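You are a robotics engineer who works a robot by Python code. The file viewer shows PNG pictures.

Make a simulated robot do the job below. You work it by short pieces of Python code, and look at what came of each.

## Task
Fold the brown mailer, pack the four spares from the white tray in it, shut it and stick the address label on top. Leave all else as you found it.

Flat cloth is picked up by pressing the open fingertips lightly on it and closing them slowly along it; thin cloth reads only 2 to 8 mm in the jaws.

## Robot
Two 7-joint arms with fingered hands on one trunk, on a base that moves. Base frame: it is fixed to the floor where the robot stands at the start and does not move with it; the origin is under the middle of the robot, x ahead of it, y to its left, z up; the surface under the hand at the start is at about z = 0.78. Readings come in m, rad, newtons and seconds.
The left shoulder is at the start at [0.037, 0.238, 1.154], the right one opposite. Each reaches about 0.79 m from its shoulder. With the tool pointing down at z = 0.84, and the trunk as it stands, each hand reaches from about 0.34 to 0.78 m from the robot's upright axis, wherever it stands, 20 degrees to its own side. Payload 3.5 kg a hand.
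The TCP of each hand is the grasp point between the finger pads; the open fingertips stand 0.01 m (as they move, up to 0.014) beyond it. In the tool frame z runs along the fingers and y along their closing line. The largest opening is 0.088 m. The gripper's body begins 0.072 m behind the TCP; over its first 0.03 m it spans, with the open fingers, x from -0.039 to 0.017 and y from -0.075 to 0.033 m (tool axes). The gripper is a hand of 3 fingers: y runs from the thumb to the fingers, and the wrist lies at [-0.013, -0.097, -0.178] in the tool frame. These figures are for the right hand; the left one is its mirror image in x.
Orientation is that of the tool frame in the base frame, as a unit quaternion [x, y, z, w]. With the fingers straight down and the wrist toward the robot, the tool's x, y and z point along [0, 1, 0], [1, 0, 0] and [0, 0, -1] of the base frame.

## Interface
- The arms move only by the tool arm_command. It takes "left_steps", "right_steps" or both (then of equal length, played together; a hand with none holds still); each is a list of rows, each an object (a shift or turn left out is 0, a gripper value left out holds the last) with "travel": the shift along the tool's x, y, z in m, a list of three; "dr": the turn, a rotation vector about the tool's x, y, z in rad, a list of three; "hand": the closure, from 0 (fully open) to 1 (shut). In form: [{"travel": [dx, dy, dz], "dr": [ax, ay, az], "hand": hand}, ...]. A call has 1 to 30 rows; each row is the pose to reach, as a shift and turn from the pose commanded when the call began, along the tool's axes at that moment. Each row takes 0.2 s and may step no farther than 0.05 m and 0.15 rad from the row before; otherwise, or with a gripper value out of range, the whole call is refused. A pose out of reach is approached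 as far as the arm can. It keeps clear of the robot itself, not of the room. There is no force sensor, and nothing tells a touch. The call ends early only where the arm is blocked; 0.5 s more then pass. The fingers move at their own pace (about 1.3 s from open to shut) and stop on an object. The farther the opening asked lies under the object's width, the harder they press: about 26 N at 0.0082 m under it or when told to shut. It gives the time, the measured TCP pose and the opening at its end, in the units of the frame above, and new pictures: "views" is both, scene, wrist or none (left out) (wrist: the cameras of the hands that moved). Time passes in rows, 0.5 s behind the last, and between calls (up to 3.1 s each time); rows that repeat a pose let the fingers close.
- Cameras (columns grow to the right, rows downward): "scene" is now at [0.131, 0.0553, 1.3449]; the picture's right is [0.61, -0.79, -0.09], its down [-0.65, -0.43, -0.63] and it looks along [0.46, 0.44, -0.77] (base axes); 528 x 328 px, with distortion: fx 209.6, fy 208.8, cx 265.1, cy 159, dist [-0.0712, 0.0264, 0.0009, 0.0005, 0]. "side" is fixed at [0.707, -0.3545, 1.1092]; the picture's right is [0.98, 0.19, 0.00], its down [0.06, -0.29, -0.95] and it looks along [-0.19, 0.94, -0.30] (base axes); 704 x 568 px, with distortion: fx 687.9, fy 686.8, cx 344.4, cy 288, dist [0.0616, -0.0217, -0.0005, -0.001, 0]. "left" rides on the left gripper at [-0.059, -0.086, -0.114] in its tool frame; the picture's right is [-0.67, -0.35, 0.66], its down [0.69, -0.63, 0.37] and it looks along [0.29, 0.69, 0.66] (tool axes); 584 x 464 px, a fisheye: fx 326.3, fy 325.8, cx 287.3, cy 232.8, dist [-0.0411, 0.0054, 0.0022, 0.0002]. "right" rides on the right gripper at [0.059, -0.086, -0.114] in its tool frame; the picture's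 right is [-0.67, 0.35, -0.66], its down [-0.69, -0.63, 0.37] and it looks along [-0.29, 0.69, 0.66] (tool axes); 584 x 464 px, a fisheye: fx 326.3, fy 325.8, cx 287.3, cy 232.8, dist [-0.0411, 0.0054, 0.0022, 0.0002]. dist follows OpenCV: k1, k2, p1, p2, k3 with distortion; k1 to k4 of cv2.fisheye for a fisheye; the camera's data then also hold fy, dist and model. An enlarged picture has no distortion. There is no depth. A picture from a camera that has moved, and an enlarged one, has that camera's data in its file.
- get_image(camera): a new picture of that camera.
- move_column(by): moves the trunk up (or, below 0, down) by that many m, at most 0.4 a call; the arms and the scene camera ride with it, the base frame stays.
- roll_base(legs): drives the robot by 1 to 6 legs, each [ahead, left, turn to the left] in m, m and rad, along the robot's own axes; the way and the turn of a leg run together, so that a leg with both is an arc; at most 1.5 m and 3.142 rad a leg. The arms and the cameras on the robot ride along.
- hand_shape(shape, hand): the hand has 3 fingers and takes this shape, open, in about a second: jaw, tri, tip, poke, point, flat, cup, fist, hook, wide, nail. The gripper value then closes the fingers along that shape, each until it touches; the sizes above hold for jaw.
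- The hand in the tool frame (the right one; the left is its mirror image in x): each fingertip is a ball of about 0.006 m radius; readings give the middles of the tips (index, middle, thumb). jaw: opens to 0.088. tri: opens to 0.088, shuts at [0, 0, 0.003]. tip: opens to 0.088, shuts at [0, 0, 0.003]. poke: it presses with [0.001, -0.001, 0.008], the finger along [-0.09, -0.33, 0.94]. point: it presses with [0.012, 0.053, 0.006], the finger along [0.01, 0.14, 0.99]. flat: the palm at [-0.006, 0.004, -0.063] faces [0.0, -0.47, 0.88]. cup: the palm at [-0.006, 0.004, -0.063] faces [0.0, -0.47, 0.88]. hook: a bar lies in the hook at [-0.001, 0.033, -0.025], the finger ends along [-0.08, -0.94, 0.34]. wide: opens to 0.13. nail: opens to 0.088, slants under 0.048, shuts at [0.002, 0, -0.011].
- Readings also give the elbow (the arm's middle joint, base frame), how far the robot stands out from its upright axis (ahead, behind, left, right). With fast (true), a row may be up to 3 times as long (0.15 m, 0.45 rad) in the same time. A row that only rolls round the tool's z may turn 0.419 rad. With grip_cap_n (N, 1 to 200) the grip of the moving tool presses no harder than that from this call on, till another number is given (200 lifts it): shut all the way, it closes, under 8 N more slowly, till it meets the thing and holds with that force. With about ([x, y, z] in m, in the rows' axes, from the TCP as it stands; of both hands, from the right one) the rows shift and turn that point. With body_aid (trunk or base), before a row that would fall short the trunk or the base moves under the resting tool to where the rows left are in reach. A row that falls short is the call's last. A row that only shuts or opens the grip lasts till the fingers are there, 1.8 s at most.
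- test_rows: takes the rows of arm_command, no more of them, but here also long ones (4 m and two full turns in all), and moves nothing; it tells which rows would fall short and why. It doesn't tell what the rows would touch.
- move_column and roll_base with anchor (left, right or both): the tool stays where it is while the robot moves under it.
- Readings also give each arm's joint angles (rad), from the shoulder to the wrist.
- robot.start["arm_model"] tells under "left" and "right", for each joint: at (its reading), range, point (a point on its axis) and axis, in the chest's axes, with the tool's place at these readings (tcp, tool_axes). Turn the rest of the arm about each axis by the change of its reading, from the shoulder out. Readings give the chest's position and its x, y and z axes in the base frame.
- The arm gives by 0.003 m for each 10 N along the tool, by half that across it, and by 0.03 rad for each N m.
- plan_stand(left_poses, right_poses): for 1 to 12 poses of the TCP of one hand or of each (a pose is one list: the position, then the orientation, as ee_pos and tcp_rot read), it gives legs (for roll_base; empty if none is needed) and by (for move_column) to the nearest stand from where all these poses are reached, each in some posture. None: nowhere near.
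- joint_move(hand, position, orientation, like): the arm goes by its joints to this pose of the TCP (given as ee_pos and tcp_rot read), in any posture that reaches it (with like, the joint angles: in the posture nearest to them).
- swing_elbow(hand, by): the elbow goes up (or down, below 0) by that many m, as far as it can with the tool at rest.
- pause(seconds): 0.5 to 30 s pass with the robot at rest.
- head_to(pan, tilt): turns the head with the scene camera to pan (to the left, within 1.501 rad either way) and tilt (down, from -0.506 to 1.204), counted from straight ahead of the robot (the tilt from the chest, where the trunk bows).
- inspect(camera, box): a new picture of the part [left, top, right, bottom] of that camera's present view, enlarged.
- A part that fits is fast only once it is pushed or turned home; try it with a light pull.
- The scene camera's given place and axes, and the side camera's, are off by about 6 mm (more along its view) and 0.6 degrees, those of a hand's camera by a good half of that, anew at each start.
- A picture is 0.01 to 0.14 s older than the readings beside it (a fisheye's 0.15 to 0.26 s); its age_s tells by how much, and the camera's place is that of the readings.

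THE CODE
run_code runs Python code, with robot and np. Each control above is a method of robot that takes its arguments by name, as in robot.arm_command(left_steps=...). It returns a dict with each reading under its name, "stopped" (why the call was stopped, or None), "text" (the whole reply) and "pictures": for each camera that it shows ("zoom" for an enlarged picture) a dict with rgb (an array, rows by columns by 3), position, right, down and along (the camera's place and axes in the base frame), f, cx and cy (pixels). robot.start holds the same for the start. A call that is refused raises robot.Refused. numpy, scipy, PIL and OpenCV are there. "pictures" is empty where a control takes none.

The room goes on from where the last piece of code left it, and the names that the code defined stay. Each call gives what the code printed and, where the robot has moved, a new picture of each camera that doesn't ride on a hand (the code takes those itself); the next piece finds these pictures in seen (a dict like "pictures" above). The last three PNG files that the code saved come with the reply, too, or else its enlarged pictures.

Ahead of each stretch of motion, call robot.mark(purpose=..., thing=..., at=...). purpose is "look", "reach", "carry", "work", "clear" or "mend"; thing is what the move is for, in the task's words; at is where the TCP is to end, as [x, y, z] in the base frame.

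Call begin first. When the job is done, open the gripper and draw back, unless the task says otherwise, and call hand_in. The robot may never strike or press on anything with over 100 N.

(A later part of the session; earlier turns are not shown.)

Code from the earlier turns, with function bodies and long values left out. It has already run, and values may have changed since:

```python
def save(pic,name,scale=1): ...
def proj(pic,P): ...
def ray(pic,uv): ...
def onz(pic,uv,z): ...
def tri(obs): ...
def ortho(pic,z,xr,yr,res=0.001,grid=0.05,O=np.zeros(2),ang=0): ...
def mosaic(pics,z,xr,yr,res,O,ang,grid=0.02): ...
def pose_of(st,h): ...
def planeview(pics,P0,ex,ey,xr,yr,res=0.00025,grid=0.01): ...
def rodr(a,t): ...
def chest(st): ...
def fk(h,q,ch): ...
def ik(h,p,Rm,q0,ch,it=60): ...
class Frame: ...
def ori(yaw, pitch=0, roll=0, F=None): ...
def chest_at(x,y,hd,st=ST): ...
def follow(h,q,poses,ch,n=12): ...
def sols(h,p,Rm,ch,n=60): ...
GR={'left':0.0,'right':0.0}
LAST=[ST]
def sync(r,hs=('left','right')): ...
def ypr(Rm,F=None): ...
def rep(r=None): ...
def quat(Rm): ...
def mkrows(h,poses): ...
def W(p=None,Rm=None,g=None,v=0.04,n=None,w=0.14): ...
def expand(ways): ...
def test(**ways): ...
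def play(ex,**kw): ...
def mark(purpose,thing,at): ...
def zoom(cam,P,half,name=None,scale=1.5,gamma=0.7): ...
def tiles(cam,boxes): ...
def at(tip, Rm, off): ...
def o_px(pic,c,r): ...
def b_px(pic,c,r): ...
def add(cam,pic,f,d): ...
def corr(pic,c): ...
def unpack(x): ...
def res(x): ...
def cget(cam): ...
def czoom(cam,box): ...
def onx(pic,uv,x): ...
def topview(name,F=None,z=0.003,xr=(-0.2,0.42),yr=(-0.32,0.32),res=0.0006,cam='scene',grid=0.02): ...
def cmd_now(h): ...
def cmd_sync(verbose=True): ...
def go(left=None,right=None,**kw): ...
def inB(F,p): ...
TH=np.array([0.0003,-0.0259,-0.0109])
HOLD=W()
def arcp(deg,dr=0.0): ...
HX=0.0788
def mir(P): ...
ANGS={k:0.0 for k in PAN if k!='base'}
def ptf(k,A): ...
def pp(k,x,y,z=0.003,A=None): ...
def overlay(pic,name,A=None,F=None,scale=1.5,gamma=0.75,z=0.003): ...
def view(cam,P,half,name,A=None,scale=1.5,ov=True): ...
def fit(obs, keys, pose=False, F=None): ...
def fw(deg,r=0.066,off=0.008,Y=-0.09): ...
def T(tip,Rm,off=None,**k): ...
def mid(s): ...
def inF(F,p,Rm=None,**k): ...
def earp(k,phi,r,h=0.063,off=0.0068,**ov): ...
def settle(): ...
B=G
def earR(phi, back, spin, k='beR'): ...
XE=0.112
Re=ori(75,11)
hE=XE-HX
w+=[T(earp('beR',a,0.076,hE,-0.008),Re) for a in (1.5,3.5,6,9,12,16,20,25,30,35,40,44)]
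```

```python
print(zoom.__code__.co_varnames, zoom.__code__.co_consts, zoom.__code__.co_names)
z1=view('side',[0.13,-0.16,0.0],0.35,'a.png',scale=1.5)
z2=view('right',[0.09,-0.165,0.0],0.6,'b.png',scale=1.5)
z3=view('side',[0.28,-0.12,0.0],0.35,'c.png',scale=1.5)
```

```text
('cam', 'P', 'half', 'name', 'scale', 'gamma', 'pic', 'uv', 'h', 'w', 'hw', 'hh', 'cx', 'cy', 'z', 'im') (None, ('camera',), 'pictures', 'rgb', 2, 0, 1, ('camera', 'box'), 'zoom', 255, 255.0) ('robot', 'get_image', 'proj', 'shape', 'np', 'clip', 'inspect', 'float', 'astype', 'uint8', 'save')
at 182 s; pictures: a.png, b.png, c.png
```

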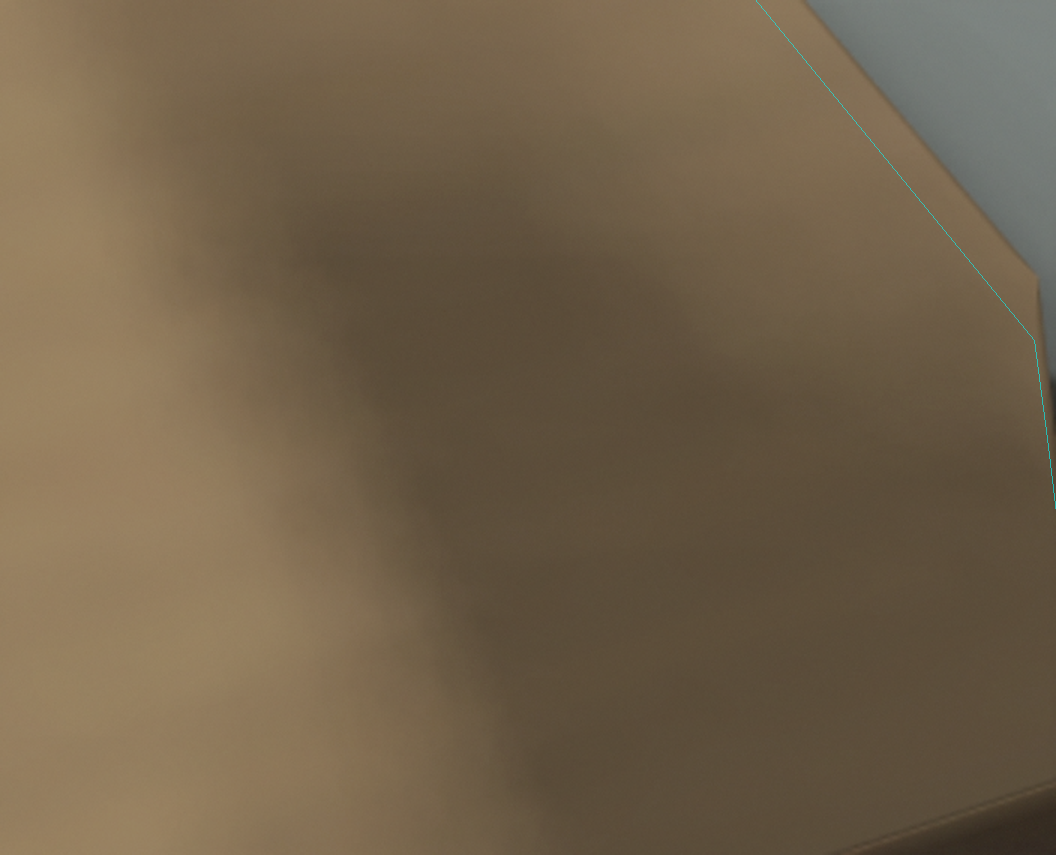

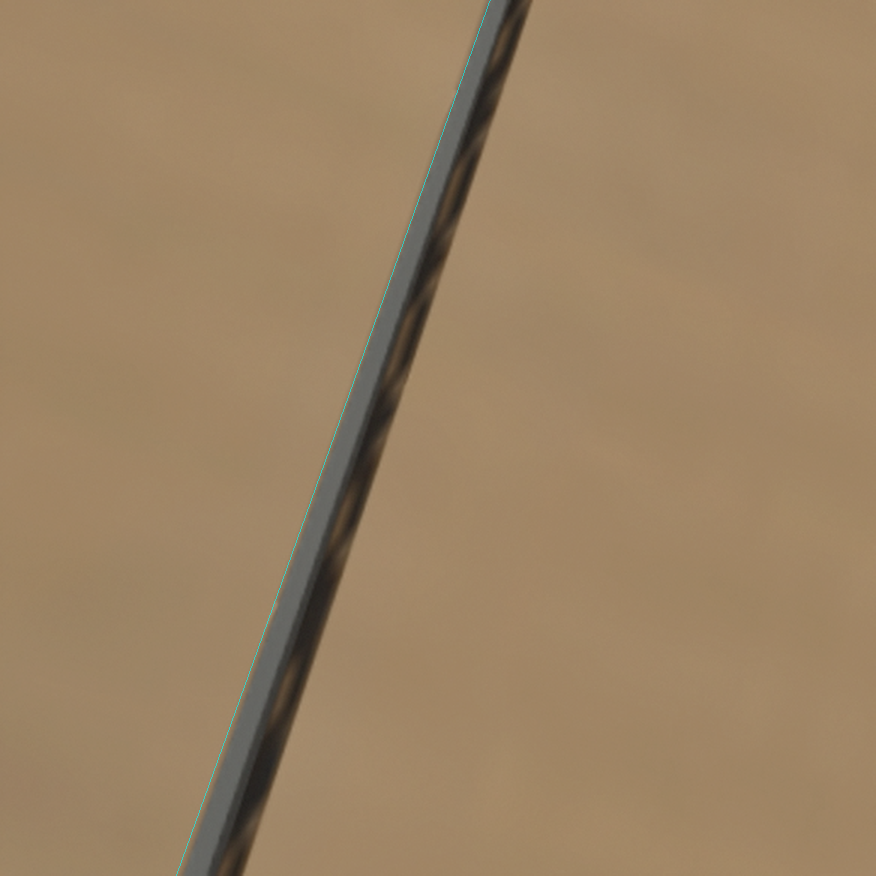

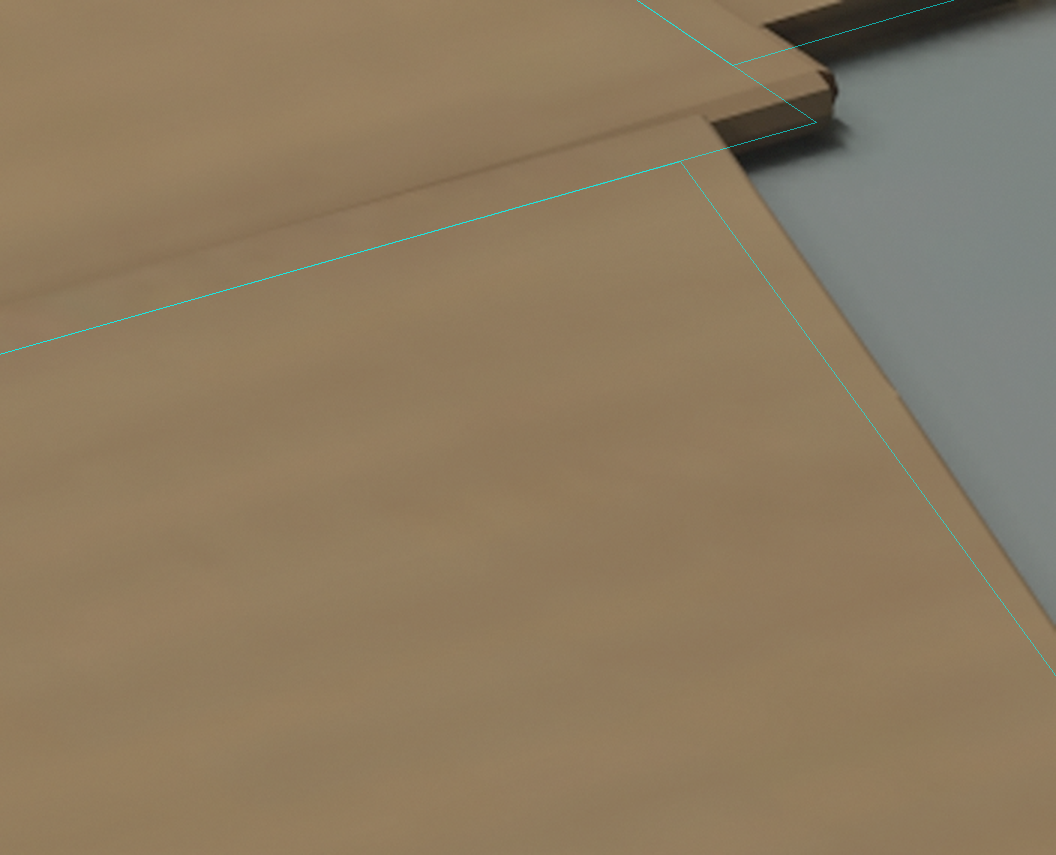

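```python
z1=view('side',[0.11,-0.15,0.0],110,'a.png',scale=1.5)
z2=view('right',[0.09,-0.165,0.0],130,'b.png',scale=1.7)
z3=view('side',[0.30,-0.12,0.0],110,'c.png',scale=1.5)
```

```text
at 186 s; pictures: a.png, b.png, c.png
```

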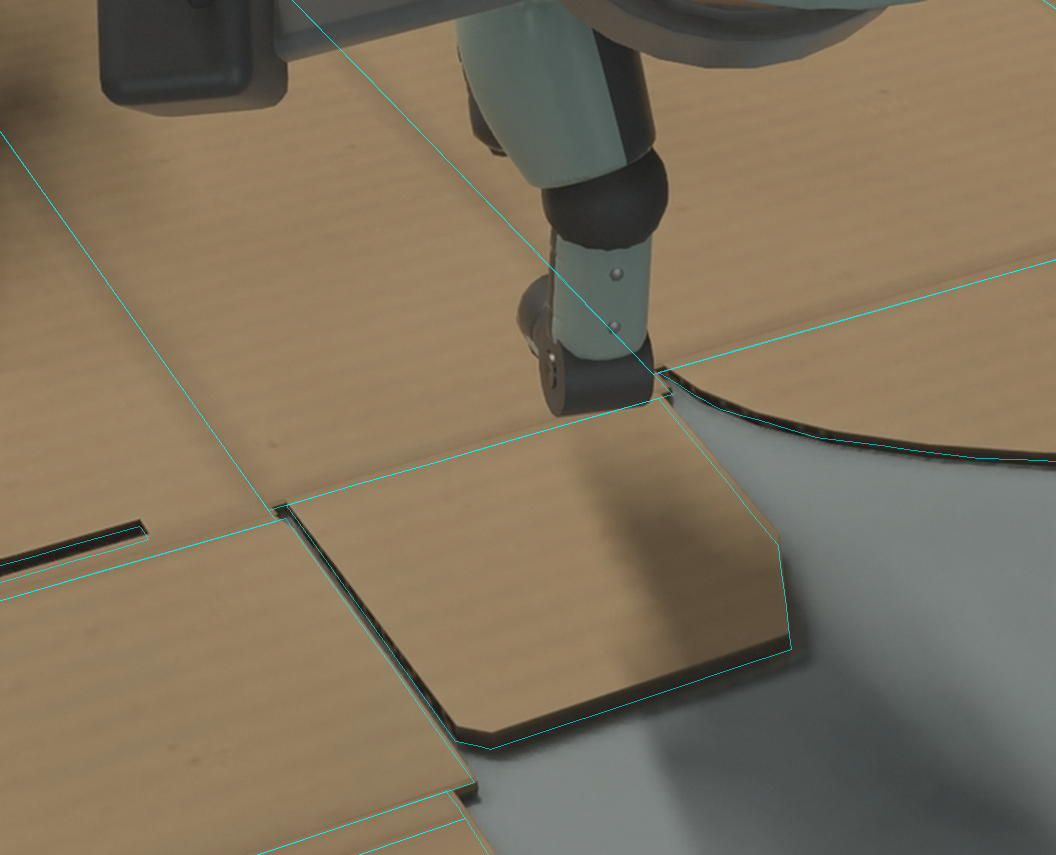

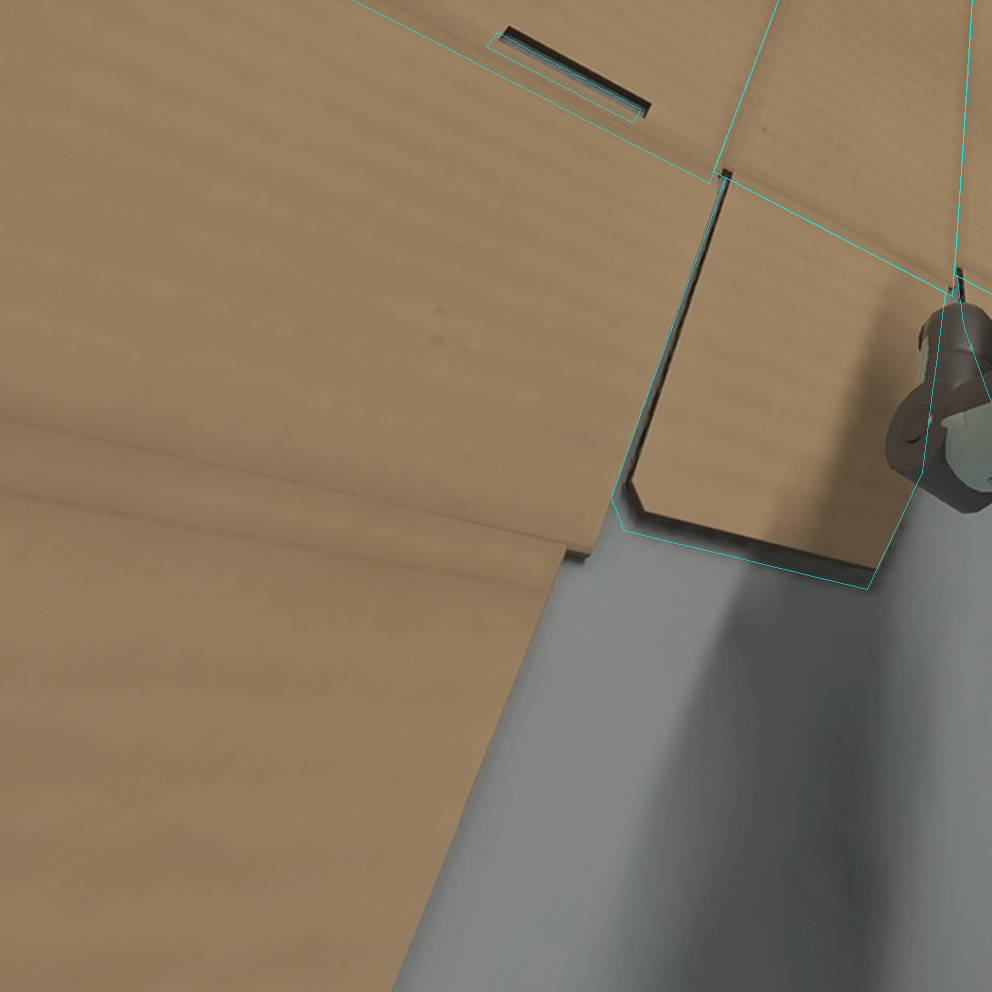

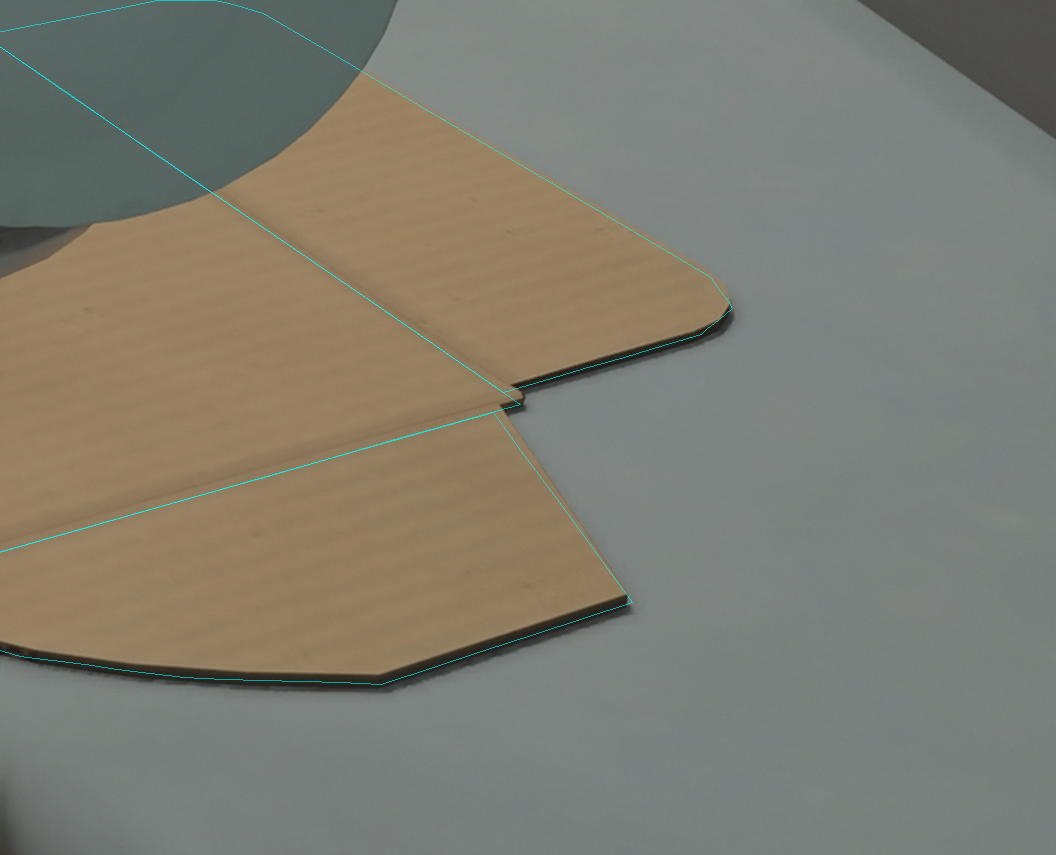

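```python
def O(z,s,pts): return [(z,(u/s,v/s),k,x,y,zz) for (u,v,k,x,y,zz) in pts]
obs=O(z1,1.5,[(492,733,'beR',0.086,-0.1942,0.003),(789,635,'beR',0.139,-0.1942,0.003),(457,727,'beR',0.082,-0.19,0.003),(140,519,'base',0.058,-0.1144,0.003),(476,780,'sR',0.0805,-0.2,0.003)])
obs+=O(z3,1.5,[(381,675,'dR',0.2244,-0.1804,0.003),(627,594,'dR',0.2803,-0.1804,0.003)])
obs2=O(z2,1.7,[(645,511,'beR',0.086,-0.1942,0.003),(877,570,'beR',0.139,-0.1942,0.003),(631,482,'beR',0.082,-0.19,0.003),(652,103,'base',0.058,-0.1144,0.003),(509,26,'base',0.026,-0.1144,0.003),(591,554,'sR',0.0805,-0.2,0.003)])
for o in (obs,obs2,obs+obs2):
    A,G=fit(o,['beR'],pose=True); print(A['beR'], np.round(B.b(G.o)*1000,1), G.deg-B.deg)
```

```text
fit {'beR': np.float64(-1.6)} pose [12.8 79.5 -1.9] res [  5.6   2.5  58.   -3.    1.    0.3 -29.  -30.1   0.3  -8.4 -45.5  24.
   5.1  18.7]
-1.6429757007591375 [12.8 79.5  0. ] -1.9023435604507881
fit {'beR': np.float64(-63.1)} pose [-51.3   5.7   2.9] res [ 13.6   1.7  60.1  18.8  12.5   0.8  40.1 -53.1 -20.1 -83.7 -12.8  57.4]
-63.146541193352206 [-51.3   5.7   0. ] 2.8519587474442503
fit {'beR': np.float64(13.7)} pose [-43.5  14.7   6. ] res [ -35.3   73.4   25.6   44.2  -43.1   76.6 -114.6  110.4  -30.4  143.8
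  -79.8  107.9  -34.2   84.2  128.6   -1.6  197.2   20.3  122.5   -7.5
   95.4  -50.8   50.   -72.5   93.5   25.7]
13.651690897362718 [-43.5  14.7   0. ] 6.0120523514735424
at 186 s; pictures: none, as the robot has not moved
```

```python
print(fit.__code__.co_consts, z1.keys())
def O(z,pts): return [(z,(p[0],p[1]),p[2],p[3],p[4],p[5] if len(p)>5 else 0.003) for p in pts]
obs=O(z1,[(492,733,'beR',0.086,-0.1942,0.003),(789,635,'beR',0.139,-0.1942,0.003),(457,727,'beR',0.082,-0.19,0.003),(140,519,'base',0.058,-0.1144,0.003),(476,780,'sR',0.0805,-0.2,0.003)])
obs+=O(z3,[(381,675,'dR',0.2244,-0.1804,0.003),(627,594,'dR',0.2803,-0.1804,0.003)])
obs2=O(z2,[(645,511,'beR',0.086,-0.1942,0.003),(877,570,'beR',0.139,-0.1942,0.003),(631,482,'beR',0.082,-0.19,0.003),(652,103,'base',0.058,-0.1144,0.003),(509,26,'base',0.026,-0.1144,0.003),(591,554,'sR',0.0805,-0.2,0.003)])
for o in (obs,obs2,obs+obs2):
    A,G=fit(o,['beR'],pose=True); print(A['beR'], np.round(B.b(G.o)*1000,1), G.deg-B.deg)
```

```text
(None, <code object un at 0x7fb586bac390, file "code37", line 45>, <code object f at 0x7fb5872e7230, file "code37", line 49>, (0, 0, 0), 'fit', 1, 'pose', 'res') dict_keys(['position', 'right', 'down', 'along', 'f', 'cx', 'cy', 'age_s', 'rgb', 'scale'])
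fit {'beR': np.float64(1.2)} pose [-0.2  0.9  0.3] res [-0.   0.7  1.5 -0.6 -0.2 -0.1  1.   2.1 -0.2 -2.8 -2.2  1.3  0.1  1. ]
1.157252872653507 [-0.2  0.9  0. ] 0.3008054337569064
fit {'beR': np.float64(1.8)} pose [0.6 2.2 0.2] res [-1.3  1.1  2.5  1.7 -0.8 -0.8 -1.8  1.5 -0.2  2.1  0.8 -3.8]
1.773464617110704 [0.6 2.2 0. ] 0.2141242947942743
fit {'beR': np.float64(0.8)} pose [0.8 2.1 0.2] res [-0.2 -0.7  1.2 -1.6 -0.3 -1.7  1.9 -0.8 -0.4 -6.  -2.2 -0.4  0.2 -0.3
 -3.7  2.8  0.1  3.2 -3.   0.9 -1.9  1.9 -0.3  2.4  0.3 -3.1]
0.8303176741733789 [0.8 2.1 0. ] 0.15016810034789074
at 186 s; pictures: none, as the robot has not moved
```

```python
B=G; ANGS['beR']=1.2
XE=0.110;hE=XE-HX
def RE(p,y=78): return ori(y,p)
arc=[(1.5,.0752,-.0078,11),(3.5,.0746,-.0076,11),(6,.0742,-.0073,12),(9,.074,-.007,13),(13,.0738,-.0066,15),(18,.0736,-.0062,18),(24,.0734,-.0058,21),(31,.0732,-.0055,24),(38,.073,-.0052,27),(45,.073,-.005,30)]
w1=[T([XE,-0.205,0.045],RE(11)),T([XE,-0.207,0.018],RE(11)),T([XE,-0.204,0.0082],RE(11),v=0.008)]
w2=[T([XE,-0.2005,0.0082],RE(11)),T([XE,-0.1975,0.0082],RE(11)),T(earp('beR',0,0.0755,hE,-0.0082),RE(11))]
w2+=[T(earp('beR',a,r_,hE,o),RE(p)) for a,r_,o,p in arc]
test(right=w1+w2)
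```

```text
TEST rows 17 every row is in reach
right fingertips at the last pose, as now bent (base frame): [[0.587, 0.136, 0.859], [0.611, 0.104, 0.871], [0.607, 0.095, 0.835]]
at 188 s; pictures: scene, side
```

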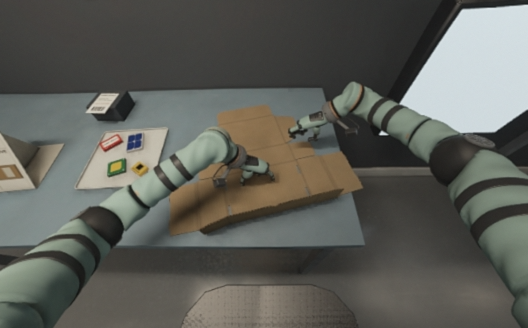

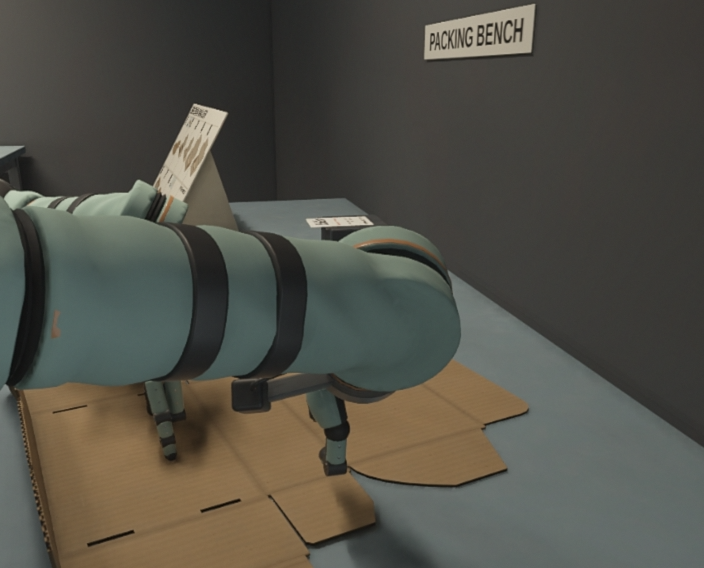

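```python
mark('mend','right back ear of the brown mailer: nail to its edge again',at([XE,-0.1985,0.0068],RE(11),TH))
w1=[T([XE,-0.203,0.04],RE(11),v=0.03),T([XE,-0.205,0.016],RE(11),v=0.02),T([XE,-0.203,0.0066],RE(11),v=0.006),T([XE,-0.2005,0.0066],RE(11)),T([XE,-0.1985,0.0066],RE(11))]
r=go(left=[HOLD],right=w1)
z1=view('side',[0.11,-0.19,0.005],50,'a.png',scale=1.3)
z2=view('right',[0.11,-0.195,0.004],60,'b.png',scale=1.5)
```

```text
left B [28.  15.9 11.8] ypr [-94.8   1.2   0.2] err [ 0.9 -1.   8.9] [-0.1 -0.3  0.1] gap 0.072 q [ 0.8   0.51 -0.74  1.59  1.54 -1.34 -0.2 ]
    tipsB [[24.9, -27.1, 9.7], [35.9, 18.8, 51.7], [29.8, 64.9, 9.7]] tool [[0.5, 43.0, 3.0], [7.8, -2.8, -39.9], [-2.3, -49.0, 1.1]]
right B [ 116.  -173.3    2.4] ypr [78.2 10.9 -0.1] err [-0.  -1.6  1.6] [-0.1 -0.1  0.2] gap 0.0394 q [ 1.3   0.36 -1.22  0.18 -1.24  1.57  0.83]
    tipsB [[119.2, -150.7, 17.3], [120.2, -185.0, 40.9], [109.8, -200.9, 9.7]] tool [[1.5, 25.2, -10.3], [-6.6, -3.1, -39.8], [0.4, -26.4, -12.5]]
at 192 s; pictures: scene, side, a.png, b.png
```

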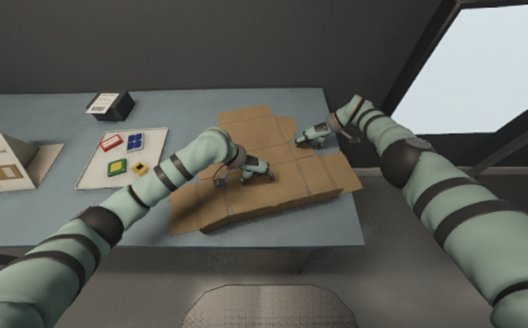

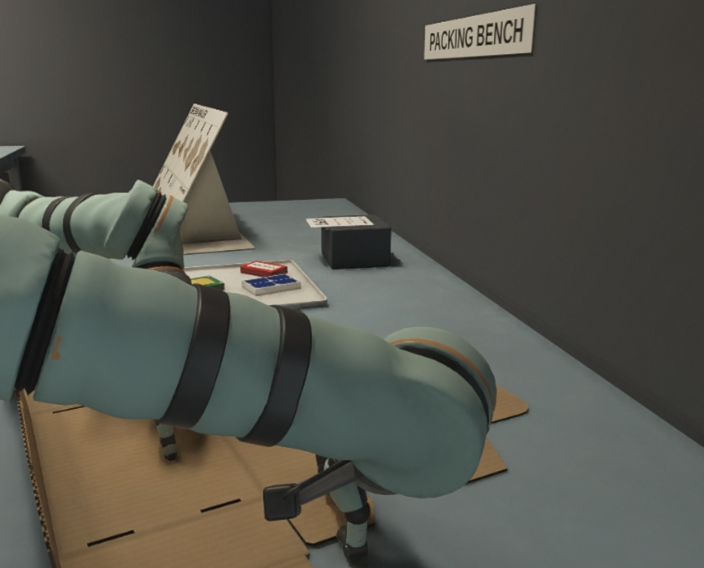

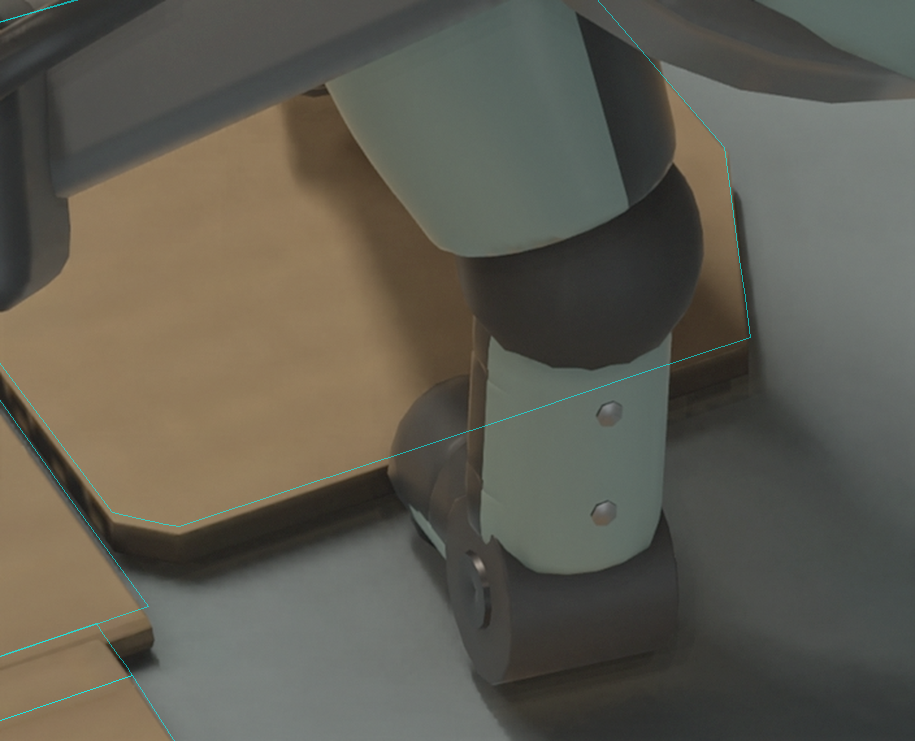

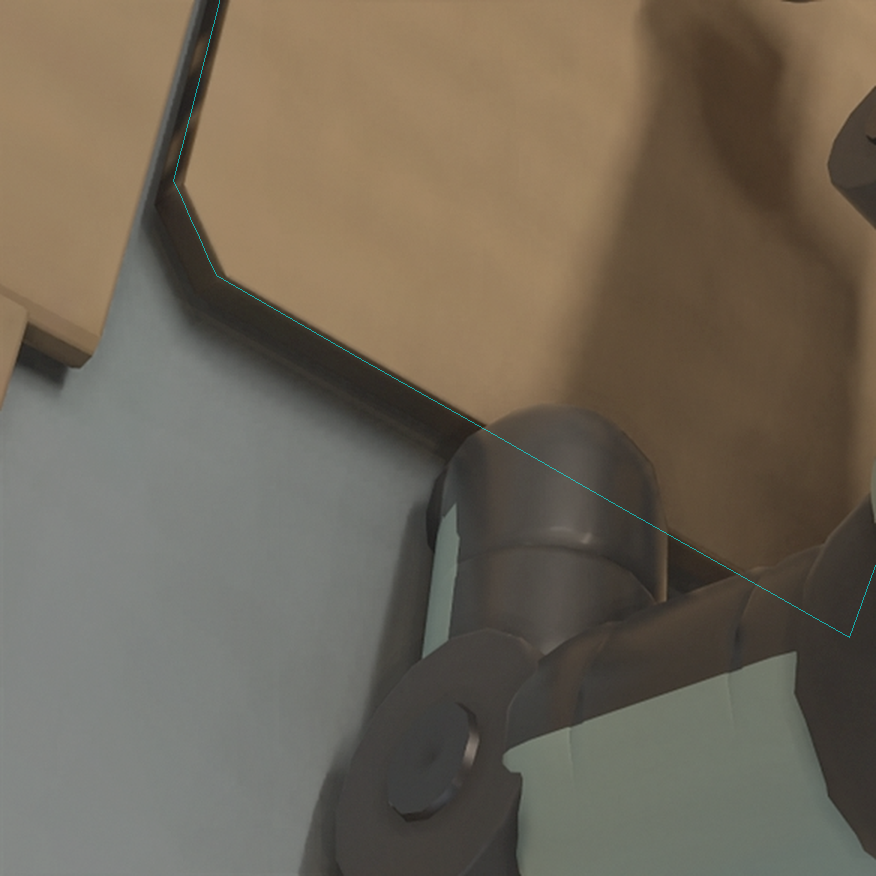

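```python
settle()
mark('work','fold the right back ear of the brown mailer',at(earp('beR',45,0.073,hE,-0.005),RE(30),TH))
w2=[T([XE,-0.1965,0.0066],RE(11)),T([XE,-0.1948,0.0066],RE(11)),T([XE,-0.1945,0.0068],RE(11))]
arc=[(1.5,.0743,-.0066,11),(3.5,.074,-.0066,11),(6,.0737,-.0064,12),(9,.0735,-.0062,13),(13,.0733,-.0058,15),(18,.0731,-.0054,18),(24,.0729,-.005,21),(31,.0727,-.0046,24),(38,.0725,-.0042,27),(45,.0725,-.004,30)]
w2+=[T(earp('beR',a,r_,hE,o),RE(p)) for a,r_,o,p in arc]
r=go(left=[HOLD],right=w2)
ANGS['beR']=45
z1=view('side',[0.11,-0.17,0.03],110,'a.png',scale=1.3)
overlay(cget('right'),'b.png')
```

```text
left B [27.8 15.9 11.8] ypr [-94.9   1.    0.2] err [ 0.8 -1.   8.9] [ 0.  -0.2  0. ] gap 0.0714 q [ 0.8   0.51 -0.74  1.59  1.54 -1.34 -0.2 ]
    tipsB [[24.7, -27.1, 9.6], [35.8, 18.7, 51.7], [29.7, 64.9, 9.8]] tool [[0.5, 43.0, 3.0], [7.8, -2.8, -39.9], [-2.3, -49.0, 1.1]]
right B [ 116.1 -173.3    2.6] ypr [78.2 11.  -0. ] err [ 0.1 -1.7  1.8] [-0.  -0.   0.2] gap 0.039 q [ 1.3   0.36 -1.22  0.19 -1.24  1.57  0.83]
    tipsB [[119.3, -150.7, 17.5], [120.4, -185.1, 41.1], [109.7, -200.2, 8.0]] tool [[1.5, 25.2, -10.3], [-6.6, -3.1, -39.8], [0.8, -26.1, -10.6]]
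left B [27.8 16.1 12.1] ypr [-94.8   1.3   0.1] err [ 0.7 -0.8  9.2] [-0.3 -0.1  0.1] gap 0.0713 q [ 0.8   0.51 -0.74  1.59  1.54 -1.34 -0.2 ]
    tipsB [[23.9, -25.7, 8.9], [35.8, 19.1, 51.9], [28.3, 65.7, 10.4]] tool [[-0.4, 41.9, 4.2], [7.8, -2.8, -39.9], [-3.6, -49.5, 0.5]]
right B [ 115.3 -142.    58.6] ypr [78.1 29.8  0.2] err [-0.7  0.2  0.6] [-0.1  0.2  0.1] gap 0.0385 q [ 1.21  0.52 -1.08  0.52 -1.06  1.55  0.88]
    tipsB [[117.4, -125.4, 80.1], [117.3, -165.4, 91.6], [108.8, -169.2, 54.8]] tool [[1.5, 25.2, -10.3], [-6.6, -3.1, -39.8], [0.8, -26.1, -10.6]]
at 200 s; pictures: scene, side, a.png, b.png
```

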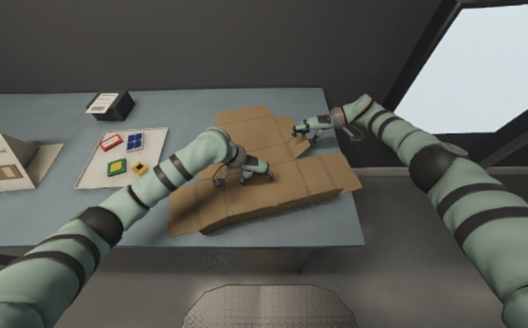

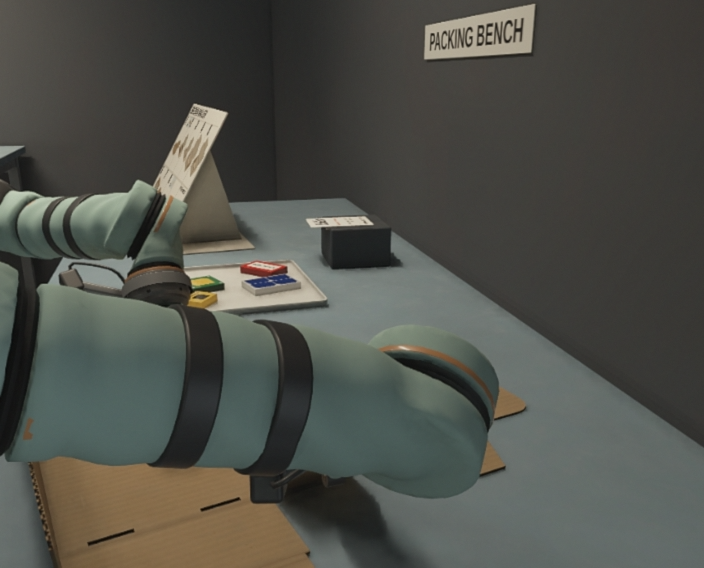

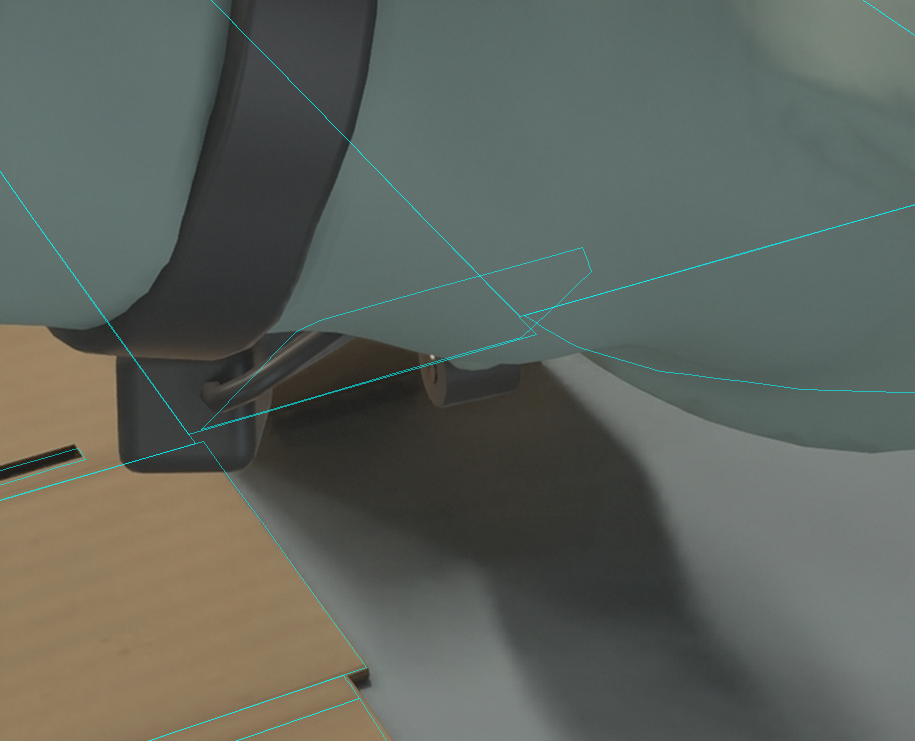

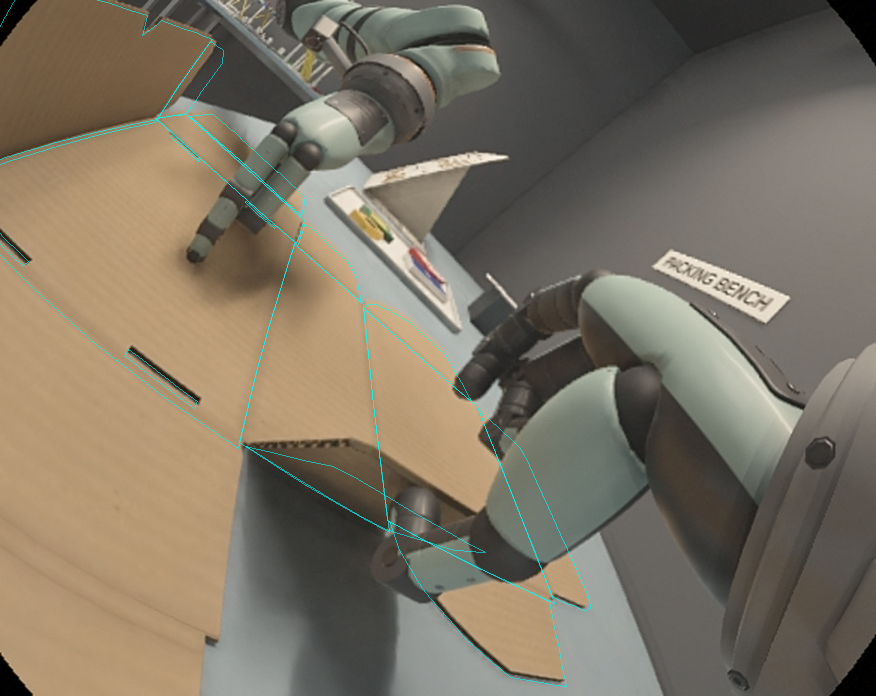

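```python
z2=view('right',[0.09,-0.15,0.03],130,'b.png',scale=1.7)
z1=view('side',[0.02,-0.13,0.0],130,'a.png',scale=1.5)
```

```text
at 203 s; pictures: b.png, a.png
```

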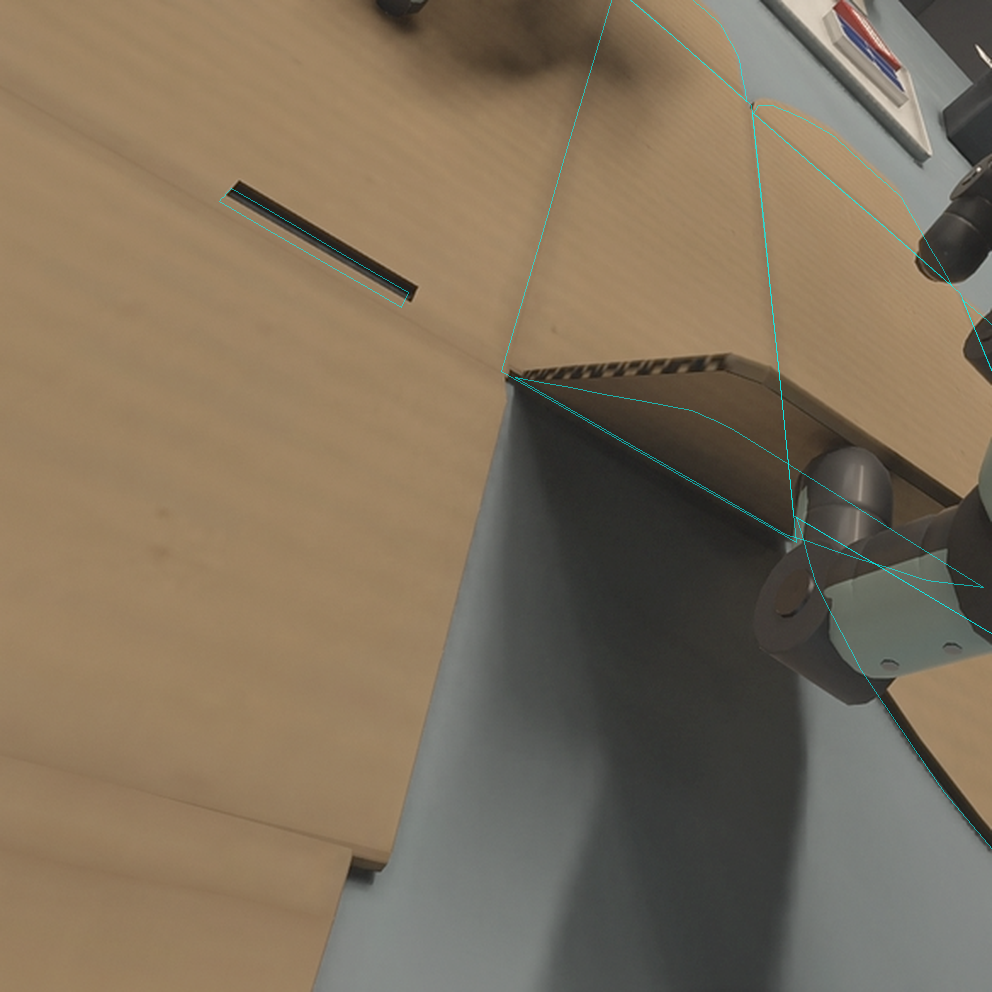

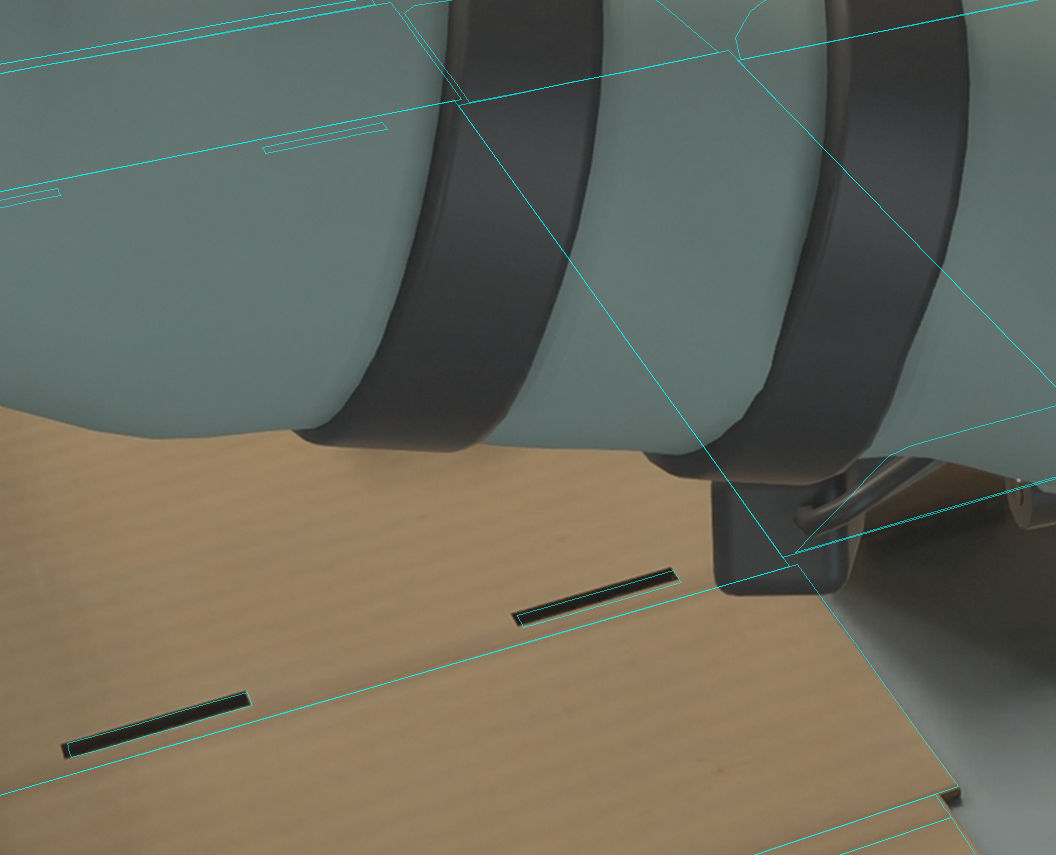

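```python
A,G=fit(O(z2,[(418,287,'base',0.058,-0.1144),(239,181,'base',0.026,-0.1144),(388,862,'sR',0.0805,-0.2),(727,353,'beR',0.082,-0.19),(772,364,'beR',0.086,-0.1942)])+O(z1,[(671,567,'base',0.058,-0.1144),(511,614,'base',0.026,-0.1144),(246,691,'base',-0.026,-0.1144),(60,745,'base',-0.058,-0.1144),(961,786,'sR',0.0805,-0.2)]),['beR'],pose=True)
B=G
mark('work','fold the right back ear of the brown mailer',at(earp('beR',156,0.066,hE,0.007),RE(8),TH))
w=[T(earp('beR',a,r_,hE,0.0065),RE(p),v=0.015) for a,r_,p in ((62,.069,29),(75,.067,26),(90,.066,22),(105,.066,18),(120,.066,15),(133,.066,12),(145,.066,10),(156,.066,8))]
r=go(left=[HOLD],right=w)
ANGS['beR']=156
z2=view('right',[0.10,-0.10,0.02],150,'b.png',scale=1.7)
```

```text
fit {'beR': np.float64(51.8)} pose [-1.2  0.3  0.7] res [-3.9  2.4 -2.3  4.1 -2.2 -3.7 -1.6 -2.  -4.7 -0.9  2.1  0.9  5.  -0.1
  0.7  1.5  5.1  0.5  0.2 -3.6]
left B [29.5 15.7 12.1] ypr [-95.5   1.3   0.1] err [ 1.  -0.5  9.2] [-0.3 -0.1  0.1] gap 0.0714 q [ 0.8   0.51 -0.74  1.59  1.54 -1.34 -0.2 ]
    tipsB [[25.1, -26.1, 8.9], [37.6, 18.6, 51.9], [30.3, 64.5, 10.7]] tool [[-0.4, 41.9, 4.2], [7.8, -2.8, -39.9], [-3.8, -48.7, 0.3]]
right B [115.6 -38.1  26.6] ypr [78.2  8.   0. ] err [-0.4 -1.7 -1.9] [0.  0.  0.2] gap 0.0399 q [ 1.32  0.44 -1.29  0.85 -1.27  1.1   1.52]
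    tipsB [[118.9, -14.8, 40.3], [120.3, -47.9, 65.6], [107.5, -63.8, 34.9]] tool [[1.5, 25.2, -10.3], [-6.6, -3.1, -39.8], [2.7, -25.4, -12.0]]
at 208 s; pictures: scene, side, b.png
```

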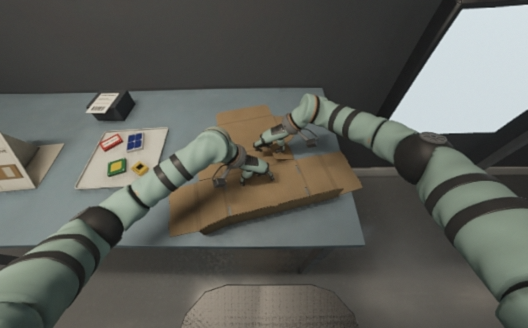

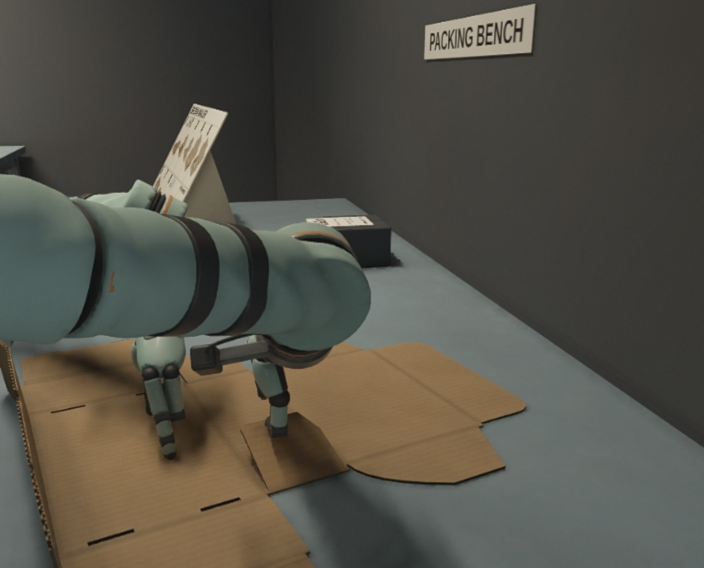

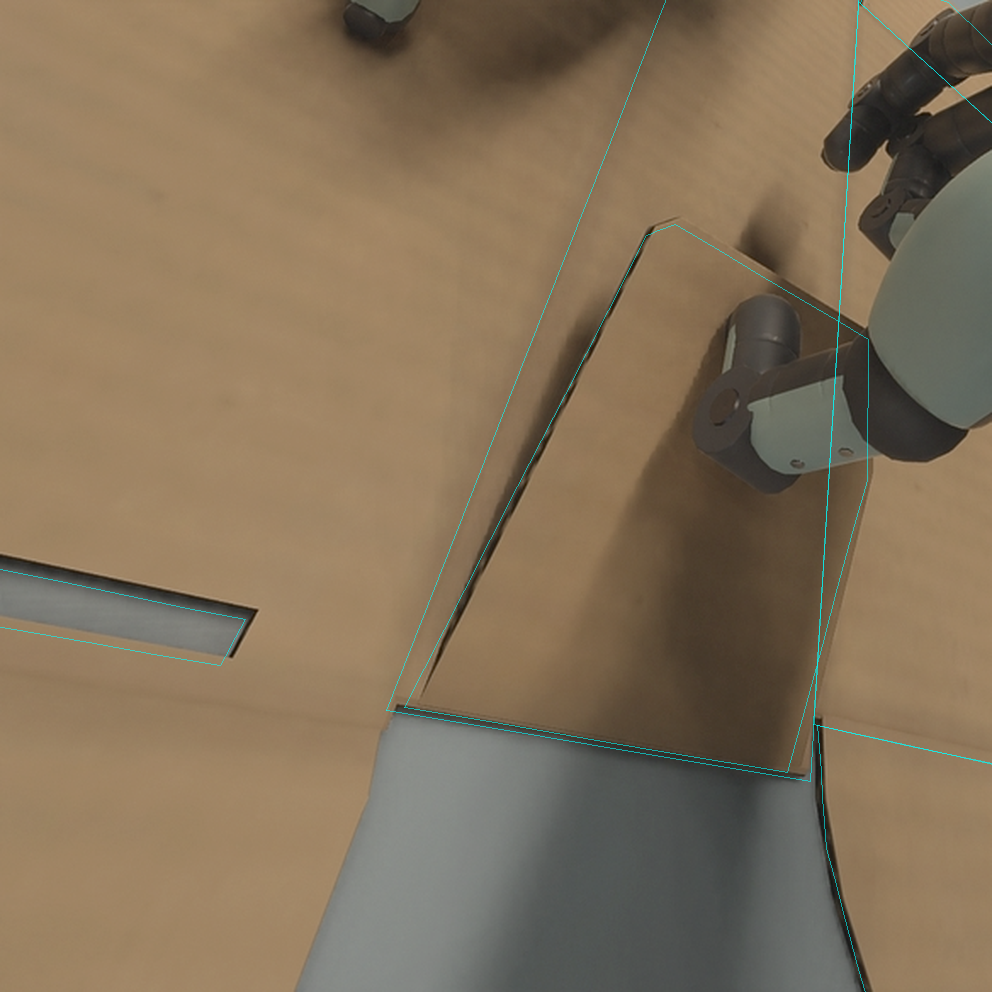

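```python
mark('reach','right back ear of the brown mailer, to raise the back wall by it',[0.125,-0.12,0.10])
w=[T(earp('beR',a,r_,hE,0.007),RE(p,y),v=0.022) for a,r_,p,y in ((140,.066,8,79),(122,.067,8,80),(104,.068,8,81),(88,.070,7,83),(80,.078,6,85))]
w+=[W([0.124,-0.119,0.098],ori(88,2))]
r=go(left=[HOLD],right=w)
r=robot.hand_shape(shape='jaw',hand='right'); GR['right']=0; LAST[0]=r; cmd_sync(); rep(r)
ANGS['beR']=89
z2=view('right',[0.11,-0.12,0.04],150,'b.png',scale=1.7)
z1=view('side',[0.11,-0.12,0.04],130,'a.png',scale=1.5)
```

```text
left B [29.1 15.7 12.1] ypr [-95.7   1.2   0.3] err [ 0.6 -0.5  9.2] [-0.1 -0.3 -0.1] gap 0.0715 q [ 0.8   0.51 -0.74  1.59  1.54 -1.34 -0.2 ]
    tipsB [[24.3, -25.1, 9.5], [37.1, 18.5, 52.0], [31.1, 63.9, 10.0]] tool [[-0.8, 41.0, 3.4], [7.8, -2.8, -39.9], [-2.8, -48.2, 1.1]]
right B [ 122.2 -121.    97.1] ypr [87.9  2.   0.1] err [-1.8 -2.  -0.9] [-0.   0.1 -0.1] gap 0.0393 q [ 1.48  0.54 -1.36  0.72 -1.3   1.48  1.21]
    tipsB [[121.6, -96.2, 108.3], [128.7, -125.7, 136.8], [120.5, -148.0, 108.3]] tool [[1.5, 25.2, -10.3], [-6.6, -3.1, -39.8], [0.7, -26.6, -12.1]]
rebased right [0.4 1.9 0.7] 0.21 resid 3.3
left B [29.1 15.5 12.1] ypr [-95.6   1.3   0.2] err [ 0.6 -0.7  9.2] [-0.2 -0.2  0. ] gap 0.0715 q [ 0.8   0.51 -0.74  1.59  1.54 -1.34 -0.2 ]
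    tipsB [[24.3, -25.3, 9.6], [37.0, 18.4, 52.0], [31.2, 65.5, 10.9]] tool [[-0.8, 41.0, 3.4], [7.8, -2.8, -39.9], [-2.7, -50.0, 0.1]]
right B [ 121.8 -121.1   97.2] ypr [87.9  2.   0.1] err [-2.6 -4.  -1.5] [ 0.   0.1 -0.3] gap 0.0804 q [ 1.48  0.54 -1.36  0.73 -1.3   1.48  1.21]
    tipsB [[118.9, -73.2, 96.0], [132.5, -78.1, 94.5], [118.6, -171.5, 93.8]] tool [[4.7, 47.7, 2.8], [-9.1, 43.3, 4.2], [1.4, -50.5, 1.7]]
at 212 s; pictures: scene, side, b.png, a.png
```

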